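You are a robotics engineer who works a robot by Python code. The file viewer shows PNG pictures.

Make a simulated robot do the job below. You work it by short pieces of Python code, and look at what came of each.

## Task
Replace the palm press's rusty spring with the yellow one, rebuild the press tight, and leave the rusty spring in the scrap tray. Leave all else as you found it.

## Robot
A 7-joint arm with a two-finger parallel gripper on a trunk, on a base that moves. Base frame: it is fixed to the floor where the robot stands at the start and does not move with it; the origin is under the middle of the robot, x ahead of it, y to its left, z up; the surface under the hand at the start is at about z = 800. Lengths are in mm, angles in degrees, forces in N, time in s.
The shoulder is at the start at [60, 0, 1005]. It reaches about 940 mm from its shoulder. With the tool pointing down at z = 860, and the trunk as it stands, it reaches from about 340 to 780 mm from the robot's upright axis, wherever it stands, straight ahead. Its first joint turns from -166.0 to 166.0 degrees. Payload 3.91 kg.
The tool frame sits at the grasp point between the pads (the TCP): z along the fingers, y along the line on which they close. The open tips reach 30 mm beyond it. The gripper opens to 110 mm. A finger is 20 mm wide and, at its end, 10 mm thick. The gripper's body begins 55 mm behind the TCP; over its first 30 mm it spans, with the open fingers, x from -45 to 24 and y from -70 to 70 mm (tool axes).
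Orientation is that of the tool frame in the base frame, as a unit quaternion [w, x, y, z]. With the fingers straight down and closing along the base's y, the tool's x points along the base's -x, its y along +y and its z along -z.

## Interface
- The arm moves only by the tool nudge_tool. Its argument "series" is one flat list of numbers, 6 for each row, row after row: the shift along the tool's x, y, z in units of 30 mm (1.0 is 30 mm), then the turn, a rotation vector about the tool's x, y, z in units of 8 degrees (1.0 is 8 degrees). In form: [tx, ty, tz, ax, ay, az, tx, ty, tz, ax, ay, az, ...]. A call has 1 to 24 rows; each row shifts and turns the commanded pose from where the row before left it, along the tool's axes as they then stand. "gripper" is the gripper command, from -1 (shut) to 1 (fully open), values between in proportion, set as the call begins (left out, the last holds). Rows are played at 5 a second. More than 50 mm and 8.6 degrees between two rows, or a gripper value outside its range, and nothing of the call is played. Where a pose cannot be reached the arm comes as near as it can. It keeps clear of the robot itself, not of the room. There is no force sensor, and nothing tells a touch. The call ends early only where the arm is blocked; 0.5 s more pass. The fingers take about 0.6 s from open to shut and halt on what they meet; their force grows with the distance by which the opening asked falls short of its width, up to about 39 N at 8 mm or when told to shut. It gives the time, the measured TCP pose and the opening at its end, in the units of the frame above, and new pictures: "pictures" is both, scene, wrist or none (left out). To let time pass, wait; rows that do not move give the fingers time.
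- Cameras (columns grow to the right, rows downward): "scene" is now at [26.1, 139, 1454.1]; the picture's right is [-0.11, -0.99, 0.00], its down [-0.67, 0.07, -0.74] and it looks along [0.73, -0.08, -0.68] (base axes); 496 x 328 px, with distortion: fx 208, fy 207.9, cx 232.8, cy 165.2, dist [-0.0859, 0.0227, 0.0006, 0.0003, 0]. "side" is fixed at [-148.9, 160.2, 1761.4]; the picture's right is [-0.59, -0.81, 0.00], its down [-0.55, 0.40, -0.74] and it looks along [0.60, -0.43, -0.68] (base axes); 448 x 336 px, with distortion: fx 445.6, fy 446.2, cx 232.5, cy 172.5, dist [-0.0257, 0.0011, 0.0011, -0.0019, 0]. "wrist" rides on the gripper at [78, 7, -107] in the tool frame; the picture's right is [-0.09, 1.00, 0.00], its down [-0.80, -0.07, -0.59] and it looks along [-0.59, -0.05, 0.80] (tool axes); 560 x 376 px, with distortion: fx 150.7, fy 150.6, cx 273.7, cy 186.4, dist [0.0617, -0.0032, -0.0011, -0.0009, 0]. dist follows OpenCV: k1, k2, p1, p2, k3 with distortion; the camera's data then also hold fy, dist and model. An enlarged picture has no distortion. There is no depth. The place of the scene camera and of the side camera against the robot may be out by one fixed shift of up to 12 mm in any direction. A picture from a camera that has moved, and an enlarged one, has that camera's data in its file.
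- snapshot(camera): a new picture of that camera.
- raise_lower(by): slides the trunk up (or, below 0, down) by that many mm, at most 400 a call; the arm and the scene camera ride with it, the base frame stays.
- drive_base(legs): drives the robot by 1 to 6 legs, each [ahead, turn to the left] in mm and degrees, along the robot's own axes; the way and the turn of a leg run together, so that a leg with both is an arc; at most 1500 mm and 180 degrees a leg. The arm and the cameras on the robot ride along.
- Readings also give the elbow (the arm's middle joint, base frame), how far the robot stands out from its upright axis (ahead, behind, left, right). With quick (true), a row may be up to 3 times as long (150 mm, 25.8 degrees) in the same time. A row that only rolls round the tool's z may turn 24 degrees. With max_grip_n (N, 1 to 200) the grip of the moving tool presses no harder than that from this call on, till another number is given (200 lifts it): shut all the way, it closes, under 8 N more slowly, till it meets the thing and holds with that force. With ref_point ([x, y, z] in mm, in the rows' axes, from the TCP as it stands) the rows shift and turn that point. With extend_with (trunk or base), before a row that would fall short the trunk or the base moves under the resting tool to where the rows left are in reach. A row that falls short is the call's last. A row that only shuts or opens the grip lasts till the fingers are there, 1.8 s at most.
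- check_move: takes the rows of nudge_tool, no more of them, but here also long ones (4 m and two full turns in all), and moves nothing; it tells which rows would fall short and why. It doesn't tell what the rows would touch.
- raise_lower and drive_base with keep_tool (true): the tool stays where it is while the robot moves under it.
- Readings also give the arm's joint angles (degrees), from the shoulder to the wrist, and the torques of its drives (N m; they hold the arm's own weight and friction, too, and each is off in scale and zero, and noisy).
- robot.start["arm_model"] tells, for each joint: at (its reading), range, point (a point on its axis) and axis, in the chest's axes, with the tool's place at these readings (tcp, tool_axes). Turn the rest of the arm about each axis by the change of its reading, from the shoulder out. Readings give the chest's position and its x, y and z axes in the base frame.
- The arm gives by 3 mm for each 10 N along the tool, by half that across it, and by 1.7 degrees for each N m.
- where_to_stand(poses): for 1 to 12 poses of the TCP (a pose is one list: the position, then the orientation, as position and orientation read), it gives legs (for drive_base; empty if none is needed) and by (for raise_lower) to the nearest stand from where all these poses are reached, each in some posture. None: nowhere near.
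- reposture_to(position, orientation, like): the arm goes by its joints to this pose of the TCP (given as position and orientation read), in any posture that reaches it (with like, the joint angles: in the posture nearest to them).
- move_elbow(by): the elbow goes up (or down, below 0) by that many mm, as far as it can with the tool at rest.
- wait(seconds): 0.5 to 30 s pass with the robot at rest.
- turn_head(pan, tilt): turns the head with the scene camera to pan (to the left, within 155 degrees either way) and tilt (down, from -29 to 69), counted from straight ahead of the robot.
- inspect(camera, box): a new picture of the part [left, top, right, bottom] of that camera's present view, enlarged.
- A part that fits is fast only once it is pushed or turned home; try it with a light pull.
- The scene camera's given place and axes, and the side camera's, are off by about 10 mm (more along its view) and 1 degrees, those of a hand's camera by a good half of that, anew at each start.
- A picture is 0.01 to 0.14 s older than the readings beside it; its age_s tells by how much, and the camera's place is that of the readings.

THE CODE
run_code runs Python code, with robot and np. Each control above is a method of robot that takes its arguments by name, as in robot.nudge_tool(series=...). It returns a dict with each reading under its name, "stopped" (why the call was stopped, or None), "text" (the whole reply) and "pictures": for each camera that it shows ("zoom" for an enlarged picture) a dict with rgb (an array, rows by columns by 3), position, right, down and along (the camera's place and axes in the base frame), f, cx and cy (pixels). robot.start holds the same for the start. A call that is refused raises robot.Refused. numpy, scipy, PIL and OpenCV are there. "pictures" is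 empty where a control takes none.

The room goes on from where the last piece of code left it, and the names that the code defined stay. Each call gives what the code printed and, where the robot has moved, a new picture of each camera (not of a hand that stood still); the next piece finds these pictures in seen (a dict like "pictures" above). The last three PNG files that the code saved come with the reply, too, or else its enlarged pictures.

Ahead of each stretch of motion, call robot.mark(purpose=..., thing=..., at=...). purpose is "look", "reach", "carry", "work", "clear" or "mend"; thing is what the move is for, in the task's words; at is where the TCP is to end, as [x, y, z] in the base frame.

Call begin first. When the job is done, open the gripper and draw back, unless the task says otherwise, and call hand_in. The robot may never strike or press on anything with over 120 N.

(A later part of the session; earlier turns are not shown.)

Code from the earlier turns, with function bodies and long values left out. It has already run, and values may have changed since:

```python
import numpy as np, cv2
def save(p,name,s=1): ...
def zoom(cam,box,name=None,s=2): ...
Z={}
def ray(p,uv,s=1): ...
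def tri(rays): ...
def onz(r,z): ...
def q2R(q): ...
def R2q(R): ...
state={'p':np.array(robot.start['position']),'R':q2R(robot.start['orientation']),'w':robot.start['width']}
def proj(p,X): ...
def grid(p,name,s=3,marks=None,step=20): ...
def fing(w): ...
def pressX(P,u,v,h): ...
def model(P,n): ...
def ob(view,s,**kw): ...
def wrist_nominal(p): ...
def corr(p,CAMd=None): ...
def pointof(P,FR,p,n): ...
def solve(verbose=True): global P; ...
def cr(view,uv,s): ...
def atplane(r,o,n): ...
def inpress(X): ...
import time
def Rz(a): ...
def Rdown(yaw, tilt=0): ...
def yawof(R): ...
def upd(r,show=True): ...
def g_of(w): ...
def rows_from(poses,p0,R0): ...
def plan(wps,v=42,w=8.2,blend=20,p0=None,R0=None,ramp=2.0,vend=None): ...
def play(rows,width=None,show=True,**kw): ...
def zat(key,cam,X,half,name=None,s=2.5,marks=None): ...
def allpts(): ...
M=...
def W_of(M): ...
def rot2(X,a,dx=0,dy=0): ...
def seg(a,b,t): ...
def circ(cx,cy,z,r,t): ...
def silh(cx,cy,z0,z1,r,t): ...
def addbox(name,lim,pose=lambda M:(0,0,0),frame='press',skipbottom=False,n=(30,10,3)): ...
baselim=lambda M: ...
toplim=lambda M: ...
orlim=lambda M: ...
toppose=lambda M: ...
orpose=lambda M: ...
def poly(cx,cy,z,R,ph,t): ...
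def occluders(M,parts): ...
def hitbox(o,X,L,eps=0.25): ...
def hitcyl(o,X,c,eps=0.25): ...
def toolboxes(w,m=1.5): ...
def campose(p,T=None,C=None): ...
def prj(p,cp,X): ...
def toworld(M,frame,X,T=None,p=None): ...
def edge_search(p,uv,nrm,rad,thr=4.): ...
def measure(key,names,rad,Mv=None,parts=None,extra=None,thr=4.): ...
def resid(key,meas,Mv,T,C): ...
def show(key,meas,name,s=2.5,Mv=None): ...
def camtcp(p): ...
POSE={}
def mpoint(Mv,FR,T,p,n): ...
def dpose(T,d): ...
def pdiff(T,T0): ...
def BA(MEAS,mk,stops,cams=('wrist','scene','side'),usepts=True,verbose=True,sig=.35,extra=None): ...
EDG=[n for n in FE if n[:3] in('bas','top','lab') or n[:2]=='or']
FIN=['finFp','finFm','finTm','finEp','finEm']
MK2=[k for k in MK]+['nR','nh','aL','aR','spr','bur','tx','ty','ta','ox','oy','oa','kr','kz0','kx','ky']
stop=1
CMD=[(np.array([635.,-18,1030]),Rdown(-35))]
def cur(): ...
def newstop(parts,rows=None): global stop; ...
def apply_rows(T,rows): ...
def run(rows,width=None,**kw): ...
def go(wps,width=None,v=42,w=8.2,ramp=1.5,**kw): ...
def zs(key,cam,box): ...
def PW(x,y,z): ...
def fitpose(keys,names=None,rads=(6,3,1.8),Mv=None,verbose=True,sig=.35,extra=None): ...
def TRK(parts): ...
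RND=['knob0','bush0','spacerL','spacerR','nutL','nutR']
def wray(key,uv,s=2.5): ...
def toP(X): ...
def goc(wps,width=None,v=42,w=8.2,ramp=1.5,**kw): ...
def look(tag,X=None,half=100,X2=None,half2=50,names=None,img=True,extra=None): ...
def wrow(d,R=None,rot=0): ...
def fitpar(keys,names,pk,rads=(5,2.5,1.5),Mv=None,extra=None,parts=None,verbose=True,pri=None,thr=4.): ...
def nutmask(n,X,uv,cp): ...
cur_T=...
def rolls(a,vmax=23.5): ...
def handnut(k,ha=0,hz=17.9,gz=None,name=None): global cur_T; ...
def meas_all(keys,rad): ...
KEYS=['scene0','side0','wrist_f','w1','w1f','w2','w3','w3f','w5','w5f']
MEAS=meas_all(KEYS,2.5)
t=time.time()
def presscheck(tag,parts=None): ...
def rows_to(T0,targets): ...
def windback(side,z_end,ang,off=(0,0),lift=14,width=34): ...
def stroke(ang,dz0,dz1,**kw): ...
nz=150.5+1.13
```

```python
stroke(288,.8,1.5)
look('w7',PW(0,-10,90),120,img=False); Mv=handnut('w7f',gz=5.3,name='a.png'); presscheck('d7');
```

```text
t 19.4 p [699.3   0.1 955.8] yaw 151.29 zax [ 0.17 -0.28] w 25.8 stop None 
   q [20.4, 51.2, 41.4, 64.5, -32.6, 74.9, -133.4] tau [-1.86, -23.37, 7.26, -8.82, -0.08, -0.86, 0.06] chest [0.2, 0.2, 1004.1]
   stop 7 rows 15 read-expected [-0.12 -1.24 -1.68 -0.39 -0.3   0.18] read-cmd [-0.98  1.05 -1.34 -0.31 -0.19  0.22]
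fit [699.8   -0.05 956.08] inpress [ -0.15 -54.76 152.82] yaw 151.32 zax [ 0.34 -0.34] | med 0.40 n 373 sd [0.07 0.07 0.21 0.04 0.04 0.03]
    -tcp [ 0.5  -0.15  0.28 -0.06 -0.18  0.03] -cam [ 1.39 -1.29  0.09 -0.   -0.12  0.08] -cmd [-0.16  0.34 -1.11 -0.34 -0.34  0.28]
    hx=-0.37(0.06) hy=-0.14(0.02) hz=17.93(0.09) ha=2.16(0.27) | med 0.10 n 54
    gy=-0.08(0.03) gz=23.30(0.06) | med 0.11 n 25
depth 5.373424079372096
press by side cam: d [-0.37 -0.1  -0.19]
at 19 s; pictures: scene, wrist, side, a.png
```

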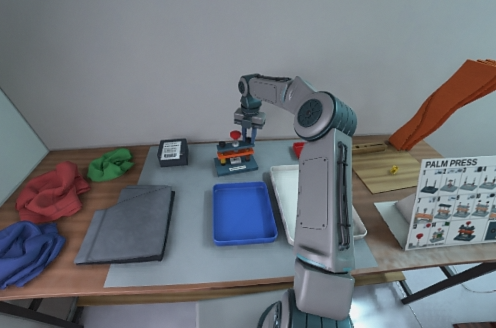

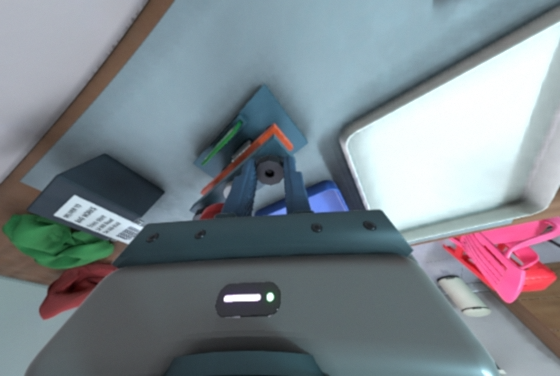

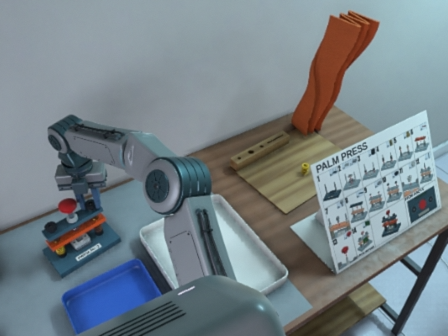

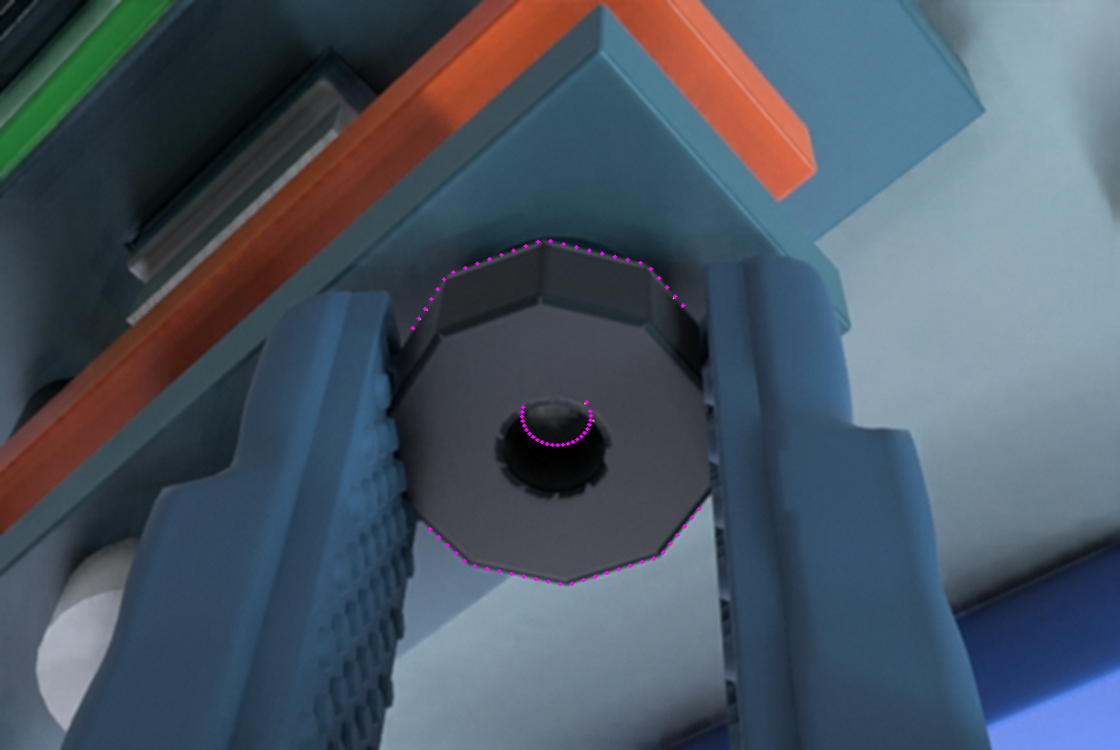

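```python
def stroke(ang,dz0,dz1,side=-1,ctr=(0,0),**kw):
    s=np.sign(ang); mid=abs(ang)-16; n=int(np.ceil(mid/23.9)); d=PW(ctr[0],side*M['pd']+ctr[1],0)-CMD[-1][0]; d[2]=dz0
    rows=[np.zeros(6),wrow(d,rot=s*8)]+[np.array([0,0,0,0,0,-s*mid/n/8])]*n+[wrow([0,0,dz1],rot=s*8)]
    return run(rows,width=0,**kw)
windback(-1,152.3,-288,off=(.6,-2.0))
look('w8',PW(0,-10,90),120,img=False); Mv=handnut('w8f',gz=5.4,name='b.png')
if abs(Mv['hx'])<1.6 and abs(Mv['hy'])<2.5:
    stroke(288,.7,1.5,ctr=(-.1,-.2))
    look('w9',PW(0,-10,90),120,img=False); Mv=handnut('w9f',gz=6.4,name='a.png'); presscheck('d9');
```

```text
stop 8 rows 16 read-expected [ 1.65  1.11  0.71  0.28  0.55 -0.06] read-cmd [ 1.51  1.44 -0.38 -0.06  0.21  0.21]
fit [702.45  -0.81 955.45] inpress [  2.38 -55.84 152.2 ] yaw -136.71 zax [-0.41  0.11] | med 0.35 n 243 sd [0.09 0.08 0.13 0.05 0.06 0.03]
    -tcp [ 0.65 -0.11  0.35  0.19  0.19 -0.03] -cam [0.21 0.02 0.1  0.14 0.19 0.11] -cmd [ 1.89  1.29 -0.1   0.11  0.41  0.25]
    hx=-1.53(0.05) hy=-1.97(0.02) hz=17.57(0.08) ha=2.01(0.23) | med 0.06 n 64
    gy=-1.98(0.03) gz=22.90(0.04) | med 0.10 n 24
depth 5.329762455082957
t 26.8 p [699.1  -1.5 957. ] yaw 151.40 zax [ 0.22 -0.06] w 27.5 stop None 
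   q [20.5, 51.2, 41.5, 64.6, -32.5, 74.8, -133.6] tau [-2.24, -22.8, 7.62, -6.24, 0.62, 0.46, 0.07] chest [-0.3, 0.4, 1004.1]
   stop 9 rows 15 read-expected [-1.69 -1.19 -1.08 -0.16 -0.65  0.05] read-cmd [ 0.21  0.09 -1.18 -0.06 -0.24  0.31]
fit [700.54  -0.53 956.37] inpress [  0.53 -55.33 153.11] yaw 151.52 zax [ 0.37 -0.13] | med 0.39 n 350 sd [0.08 0.07 0.22 0.04 0.04 0.03]
    -tcp [ 1.44  0.97 -0.63 -0.07 -0.15  0.12] -cam [-0.29 -1.63  0.11 -0.08 -0.11  0.22] -cmd [ 0.66 -0.22 -1.39 -0.13 -0.37  0.48]
    hx=-1.24(0.06) hy=-0.12(0.02) hz=17.44(0.09) ha=3.16(0.26) | med 0.12 n 56
    gy=-0.08(0.04) gz=23.68(0.09) | med 0.10 n 17
depth 6.2384408941674785
press by side cam: d [-0.38 -0.14 -0.16]
at 27 s; pictures: scene, wrist, side, b.png, a.png
```

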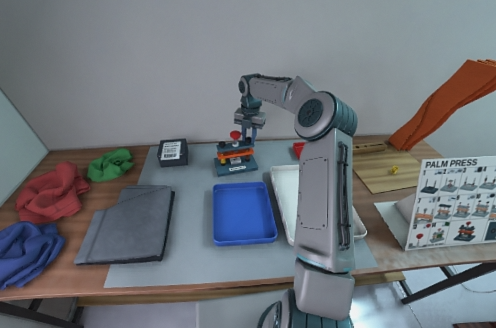

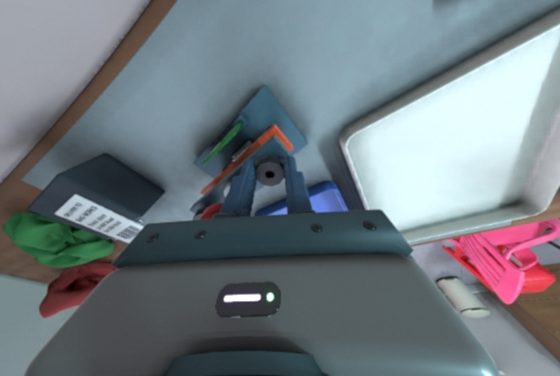

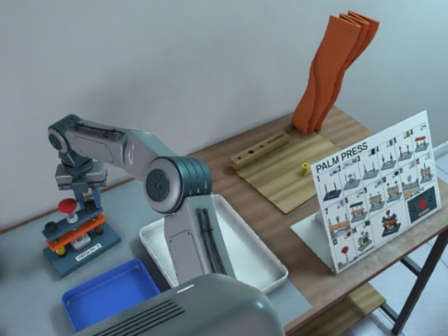

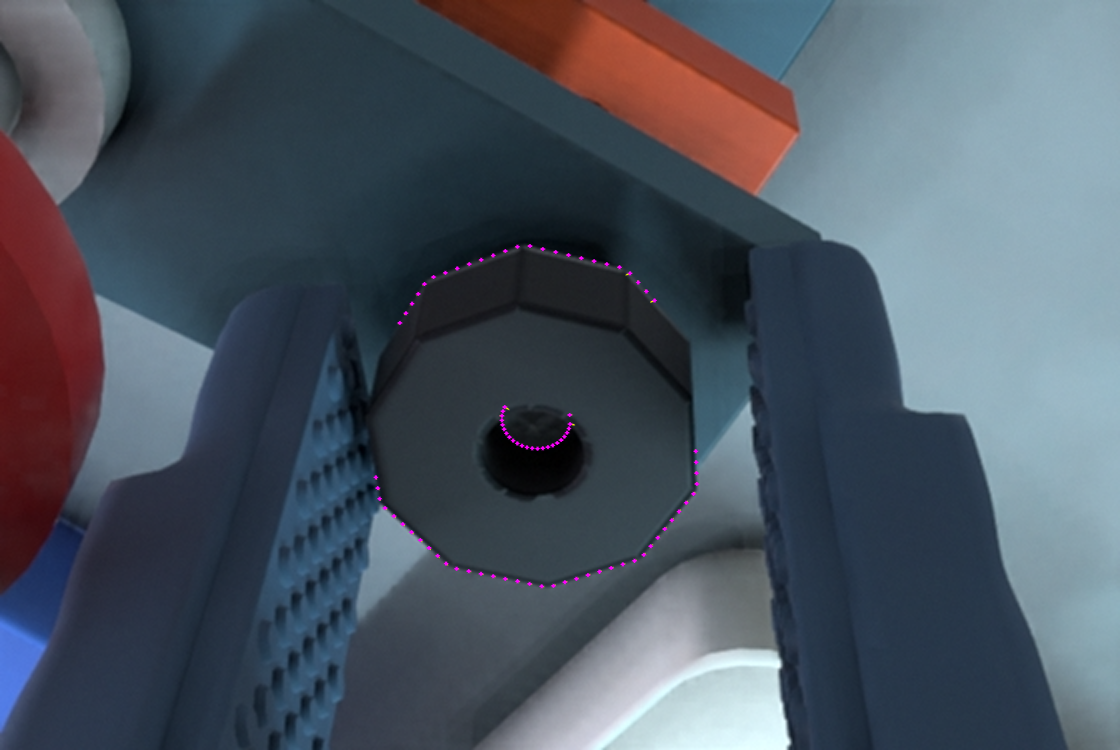

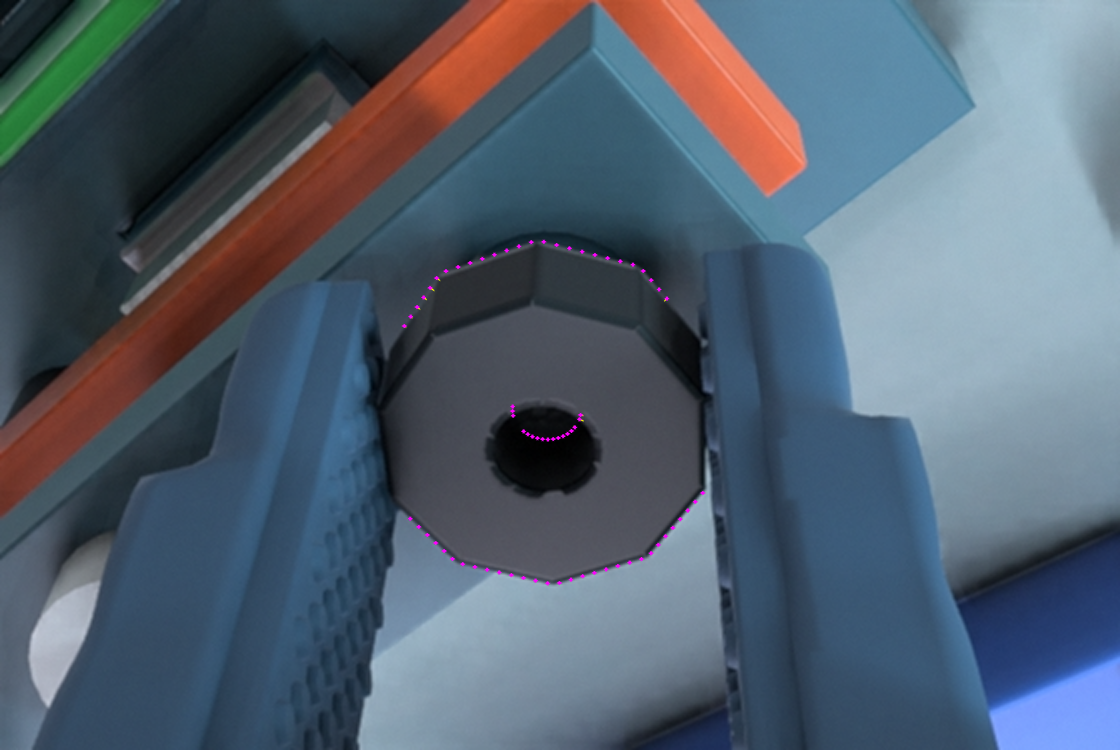

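```python
def nuttop(Mv): return toP(cur()[0]+cur()[1]@np.array([Mv['hx'],Mv['hy'],Mv['hz']]))
windback(-1,153.4,-290,off=(-.2,-1.5))
look('w10',PW(0,-10,90),120,img=False); Mv=handnut('w10f',name='b.png'); print('nut',nuttop(Mv).round(2))
if abs(Mv['hx'])<2 and abs(Mv['hy'])<2.6:
    stroke(290,.7,2.0,ctr=(-.2,-.1))
    look('w11',PW(0,-10,90),120,img=False); Mv=handnut('w11f',name='a.png'); print('nut',nuttop(Mv).round(2)); presscheck('d11');
    zat('s11','scene',PW(0,-45,125),36,'c.png',2.5);
```

```text
stop 10 rows 17 read-expected [-1.22  0.87  0.7  -0.03  0.52 -0.33] read-cmd [-0.54  0.64 -0.69 -0.16  0.15  0.15]
fit [700.91  -0.47 956.3 ] inpress [  0.9  -55.32 153.04] yaw -138.64 zax [-0.25 -0.08] | med 0.36 n 234 sd [0.1  0.08 0.14 0.05 0.06 0.04]
    -tcp [ 1.81  0.83 -0.4   0.1   0.07  0.14] -cam [1.68 0.34 0.95 0.05 0.12 0.2 ] -cmd [ 1.15  1.12 -0.36 -0.08  0.25  0.32]
    hx=-0.65(0.05) hy=-0.83(0.02) hz=17.47(0.08) ha=3.39(0.23) | med 0.07 n 64
nut [ -0.18 -55.02 135.58]
t 34.6 p [700.3   0.1 956.5] yaw 151.62 zax [ 0.31 -0.2 ] w 26.5 stop None 
   q [20.6, 51.3, 42.0, 64.4, -32.9, 75.2, -133.5] tau [-1.6, -24.11, 8.13, -8.45, 0.24, -0.44, 0.04] chest [-0.8, 0.5, 1004.3]
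   stop 11 rows 15 read-expected [-0.76 -1.04 -2.09 -0.04 -0.46  0.16] read-cmd [ 0.39  0.08 -2.45 -0.13 -0.21  0.48]
fit [699.97  -0.21 957.74] inpress [ -0.   -54.94 154.48] yaw 151.61 zax [ 0.29 -0.17] | med 0.43 n 375 sd [0.08 0.07 0.22 0.04 0.04 0.03]
    -tcp [-0.33 -0.31  1.24  0.02  0.02 -0.01] -cam [ 0.18  0.14  0.33 -0.12 -0.17  0.19] -cmd [ 0.2   0.01 -1.62 -0.17 -0.29  0.57]
    hx=-0.55(0.06) hy=-0.13(0.02) hz=17.63(0.09) ha=2.30(0.27) | med 0.10 n 56
nut [ -0.3  -54.58 136.85]
press by side cam: d [-0.39 -0.15 -0.15]
at 35 s; pictures: scene, wrist, side, b.png, a.png, c.png
```

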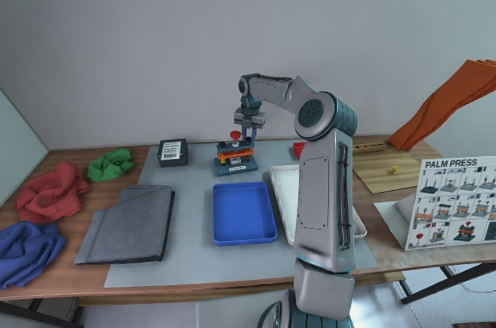

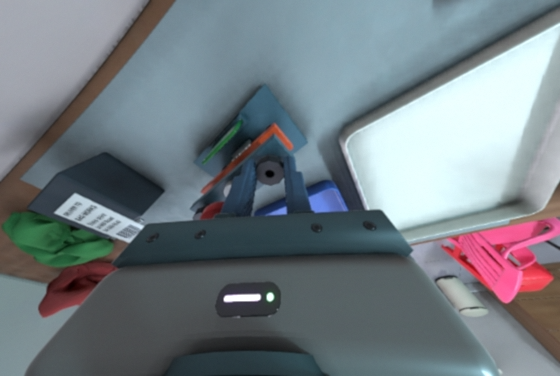

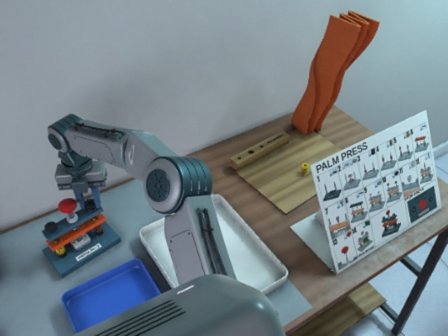

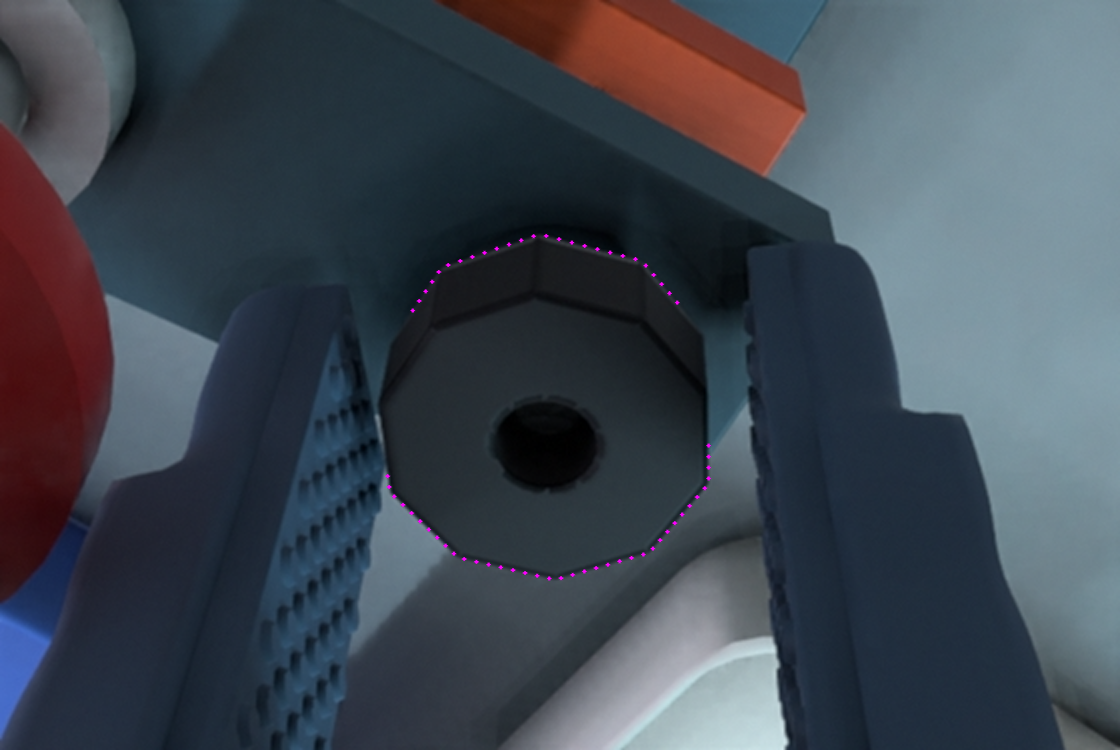

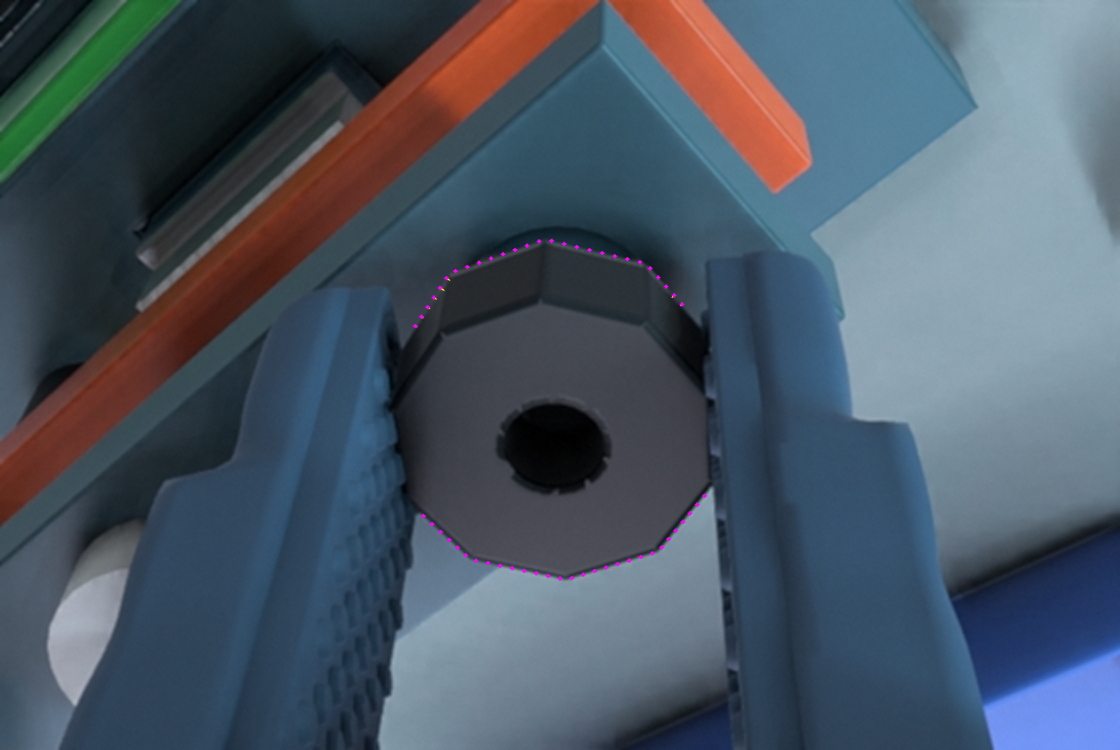

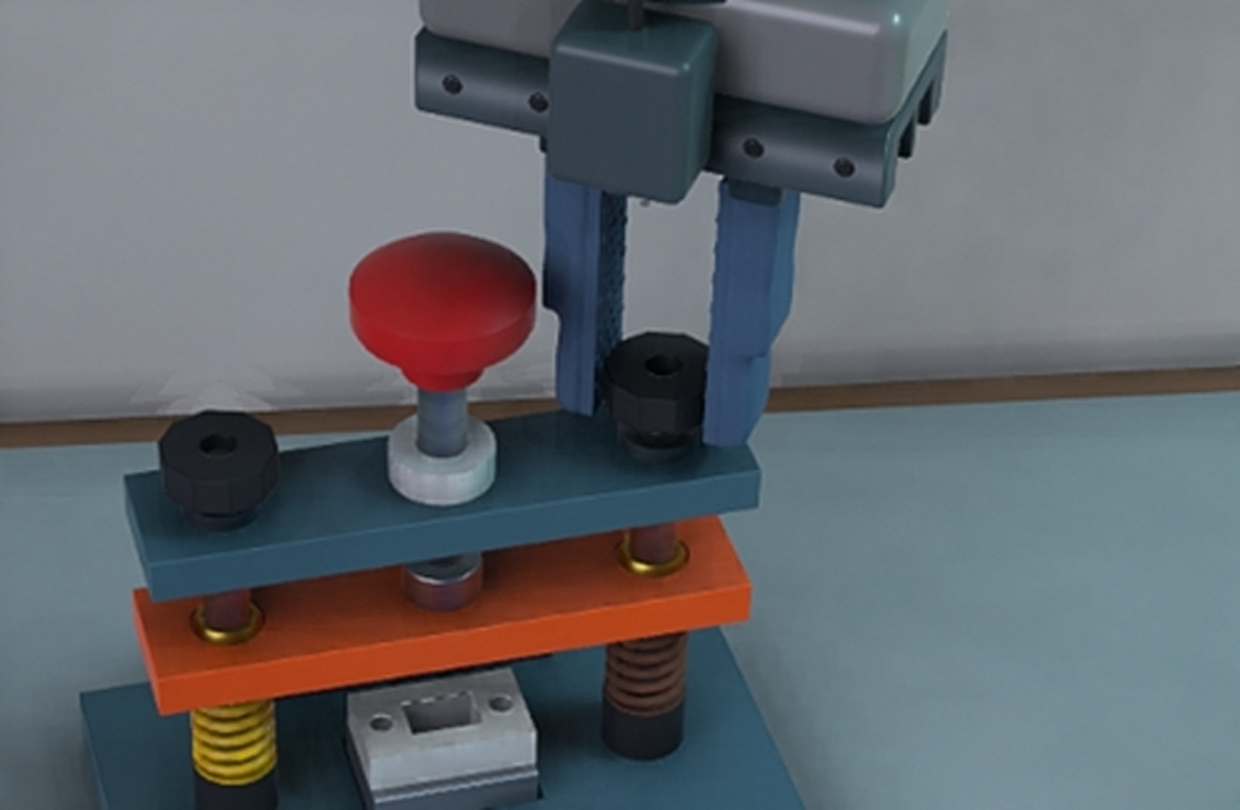

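```python
import io,contextlib
def quiet(f,*a,**k):
    b=io.StringIO()
    with contextlib.redirect_stdout(b): r=f(*a,**k)
    if 'STOPPED' in b.getvalue(): print(b.getvalue()); raise RuntimeError('stopped')
    return r
def nutlook(side,hz=17.6,ha=0,name=None):
    tag='w%d'%stop
    quiet(look,tag,PW(0,side*10,90),120,img=False); Mv=quiet(handnut,tag+'f',ha,hz,None,name); X=nuttop(Mv); e=pdiff(cur(),CMD[-1]); r=state['r']
    print('stop',stop,'t',r['clock'],'yaw %.1f'%yawof(cur()[1]),'nut',X.round(2),'hand',np.round([Mv[k] for k in('hx','hy','hz','ha')],2),'fit-cmd',e.round(2),'w',r['width'],'tau7',r['joint torques'][6],'chest',r['chest position'])
    return Mv,X
def unscrew(side,ztop,nmax,off=(0,-1.3),ctr=(-.2,-.1),ang=290):
    for i in range(nmax):
        quiet(windback,side,ztop+17.7,-ang,off=off)
        Mv,X=nutlook(side,name='b.png')
        if abs(Mv['hx'])>2.2 or abs(Mv['hy'])>2.7 or abs(X[2]-ztop)>.9: print('check'); return ztop,False
        quiet(stroke,ang,.7,2.2,side=side,ctr=ctr)
        Mv,X=nutlook(side,name='a.png'); ztop+=1.27*ang/360
        print('   expected',round(ztop,2))
        if X[2]-ztop>.8 or pdiff(cur(),CMD[-1])[2]>-.6: print('FREE?'); return ztop,True
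    return ztop,False
zR,free=unscrew(-1,136.85,2)
presscheck('dd'); zat('s11','scene',PW(0,-45,125),36,'c.png',2.5);
```

```text
stop 12 t 38.7 yaw -139.0 nut [ -0.13 -55.03 136.6 ] hand [-0.31  0.82 17.56 -0.3 ] fit-cmd [-0.29  1.84 -0.38  0.22  0.37 -0.04] w 33.7 tau7 0.06 chest [-0.7, -1.4, 1005.2]
stop 13 t 42.5 yaw 151.9 nut [ -0.33 -54.54 137.74] hand [-0.42 -0.14 17.77  0.78] fit-cmd [ 0.1   0.1  -1.93 -0.17 -0.1   0.82] w 27.1 tau7 0.07 chest [-0.5, -1.5, 1004.7]
   expected 137.87
stop 14 t 46.4 yaw -138.9 nut [ -0.32 -55.05 137.37] hand [ 0.14 -0.69 17.48 -1.79] fit-cmd [ 0.14  0.32 -0.73  0.33  0.26  0.08] w 34.3 tau7 0.02 chest [-0.6, -1.3, 1005.0]
stop 15 t 50.1 yaw 151.4 nut [ -1.17 -54.2  138.47] hand [-0.75 -0.3  19.21 -2.41] fit-cmd [-0.53 -0.03 -0.79  0.01  0.03  0.31] w 27.1 tau7 0.12 chest [0.8, -1.2, 1003.7]
   expected 138.9
press by side cam: d [-0.51 -0.22 -0.23]
at 50 s; pictures: scene, wrist, side, b.png, a.png, c.png
```

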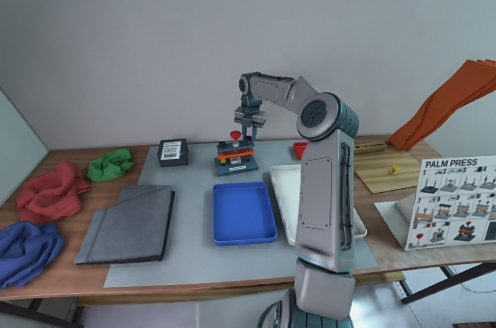

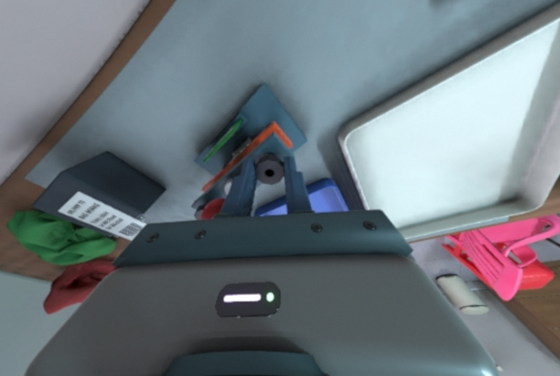

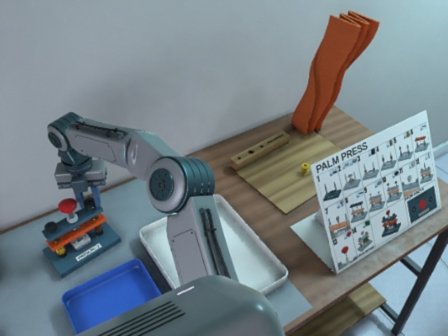

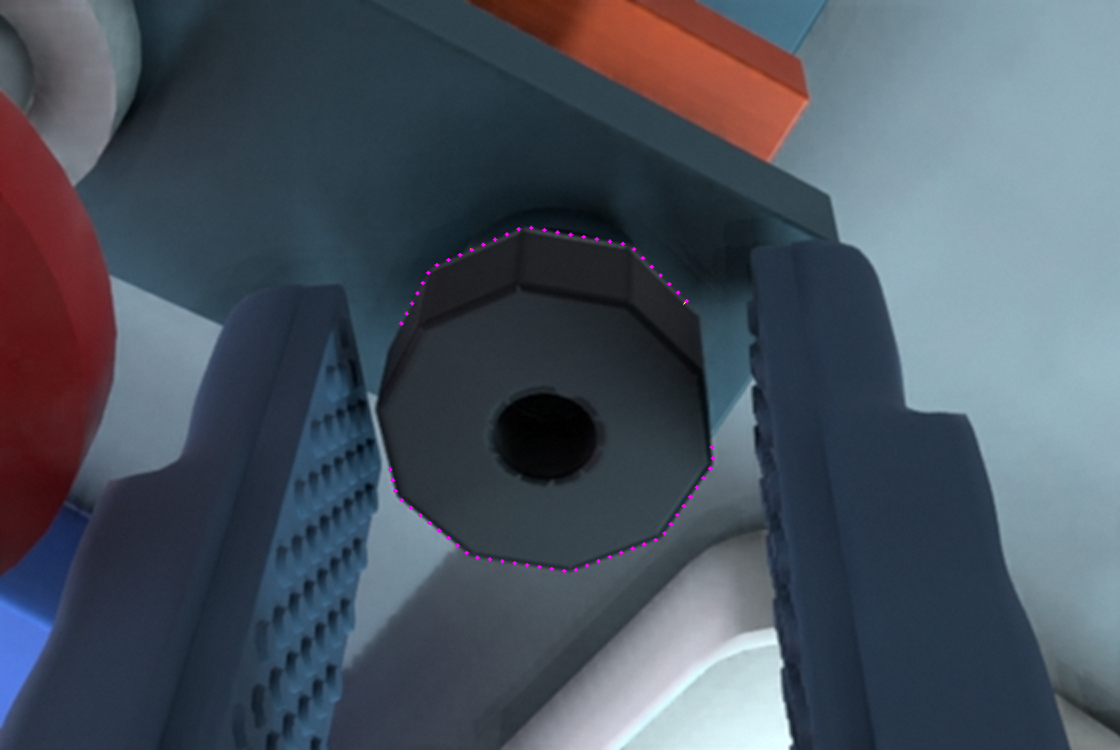

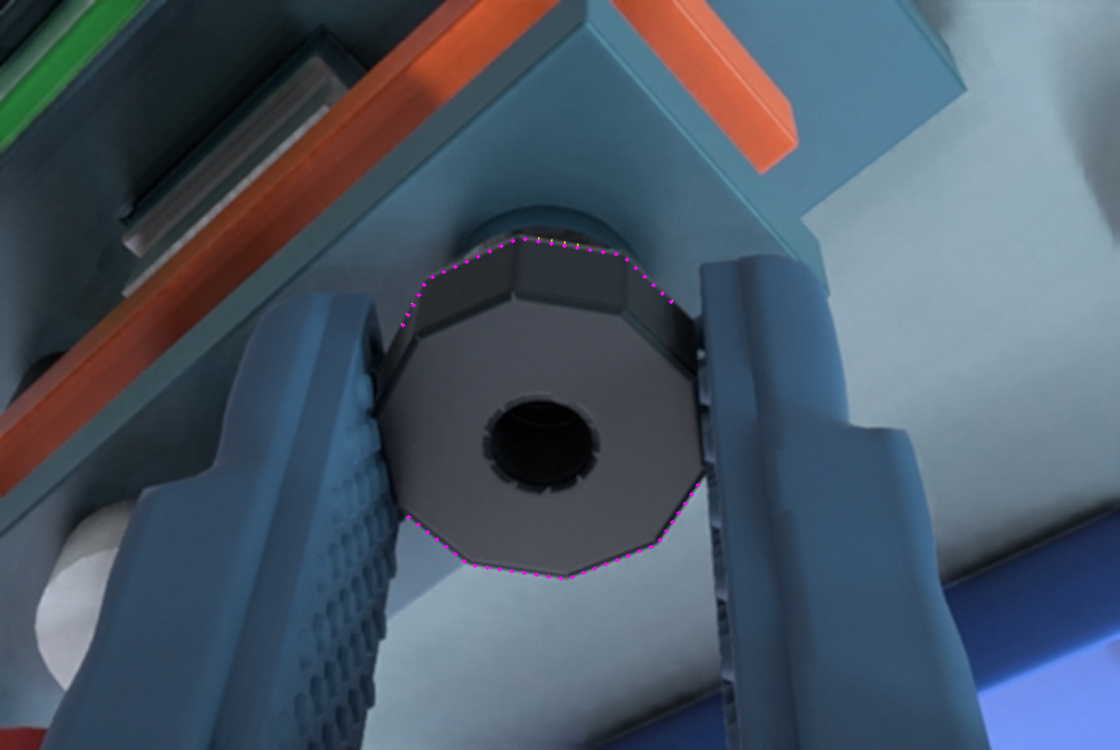

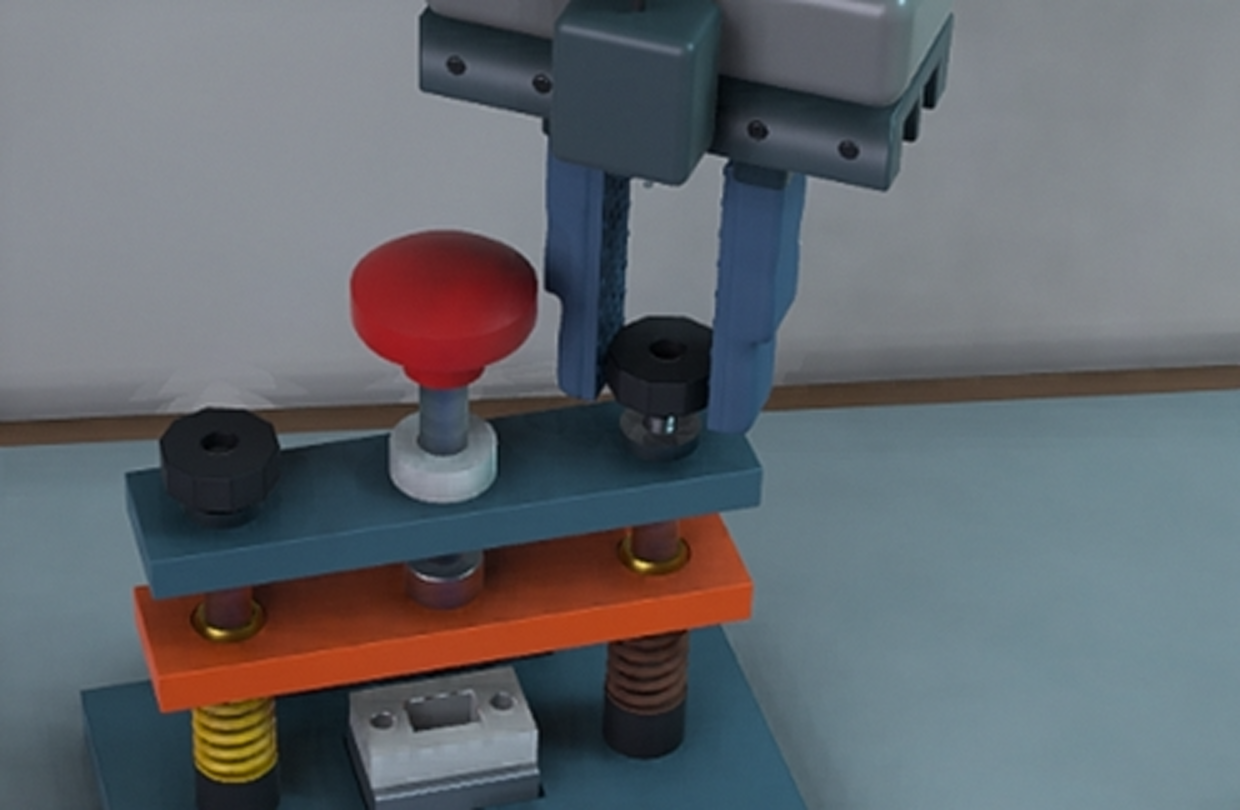

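```python
def nutmask(n,X,uv,cp):
    T=cur_T[0]; Xt=(X-T[0])@T[1]
    if n=='hnutb': return Xt[:,0]>6
    if n=='hnut': return Xt[:,0]<-2
    if n=='htip': return Xt[:,0]<cur_T[1]+.8
    return np.ones(len(X),bool)
robot.mark(purpose='carry',thing='right nut',at=[520,-20,838])
run([wrow([0,0,2]),wrow([0,0,3])])
Mv,X=nutlook(-1,name='a.png'); presscheck('dd'); zat('s11','scene',PW(0,-45,125),36,'c.png',2.5);
```

```text
t 51.0 p [699.6   0.4 964.8] yaw 151.18 zax [-0.11  0.03] w 27.1 stop None 
   q [21.6, 51.8, 44.9, 63.3, -34.6, 77.3, -132.5] tau [-0.89, -21.4, 6.15, -6.77, 0.0, 0.15, 0.02] chest [0.8, -1.2, 1003.7]
   stop 16 rows 2 read-expected [ 0.17  1.33 -0.39  0.03  0.06 -0.21] read-cmd [-0.36  1.3  -1.18  0.04  0.09  0.1 ]
stop 16 t 51.0 yaw 151.4 nut [  0.02 -53.81 144.27] hand [-0.31 -0.22 18.65 -2.33] fit-cmd [ 0.23  0.8  -0.55 -0.01 -0.07  0.36] w 27.1 tau7 0.02 chest [0.8, -1.2, 1003.7]
press by side cam: d [-0.51 -0.22 -0.23]
at 51 s; pictures: scene, wrist, side, a.png, c.png
```

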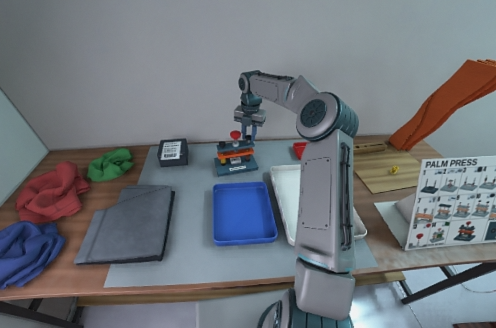

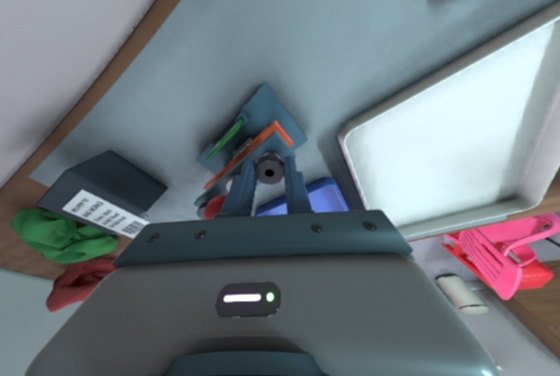

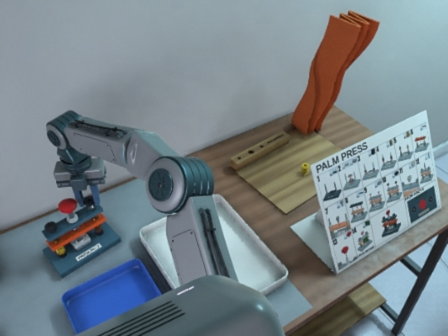

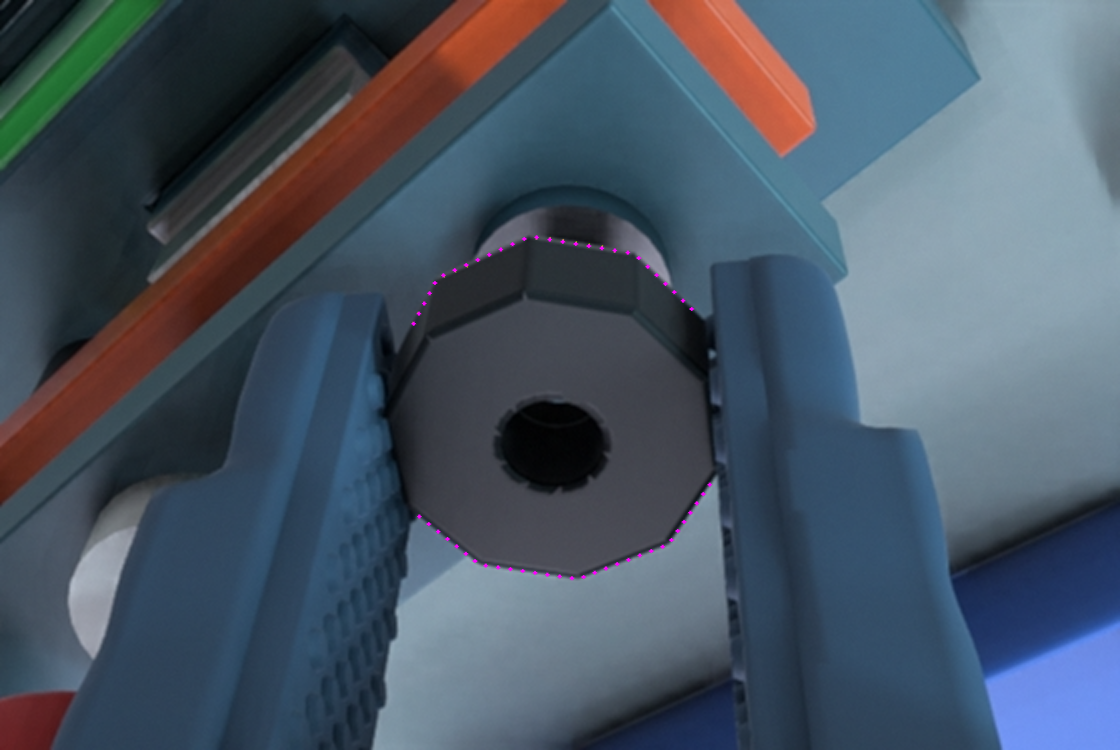

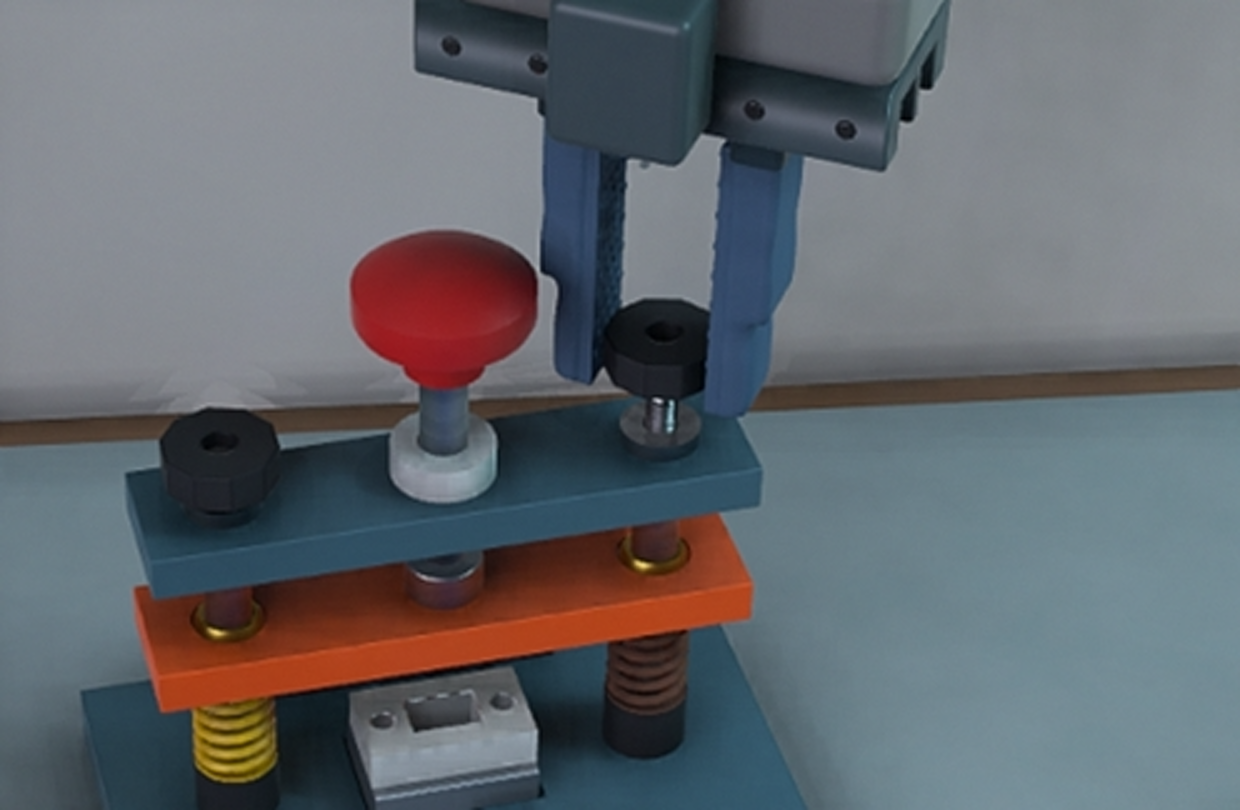

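```python
state['parts']={'top','or','nutL'}
robot.mark(purpose='carry',thing='right nut to the blue tray',at=[500,10,835])
goc([(PW(-6,-60,176),Rdown(143)),([580,2,960],Rdown(80)),([505,10,880],Rdown(25)),([500,10,850],Rdown(12)),([500,10,835],Rdown(7),8)],ramp=1.5)
zat('w17','wrist',PW(0,0,40),90,'a.png',2); 
f=robot.snapshot(camera='wrist')['pictures']['wrist']
zs('w17t','wrist',[110,0,440,222]); grid(Z['w17t'],'b.png',2)
zat('s17','scene',[500,30,820],60,'c.png',2.5);
```

```text
t 55.5 p [500.4   8.4 835.1] yaw 7.11 zax [ 0.12 -0.11] w 27.1 stop None 
   q [9.4, 30.4, 12.8, 117.9, -12.0, 32.9, 4.8] tau [-0.68, -14.41, 2.51, -5.34, 0.03, 0.06, 0.11] chest [0.7, -1.2, 1004.2]
   stop 17 rows 21 read-expected [ 0.48 -0.51  0.93 -0.09  0.02 -0.35] read-cmd [ 0.81 -0.99  0.13 -0.1  -0.05  0.01]
at 55 s; pictures: scene, wrist, side, a.png, b.png, c.png
```

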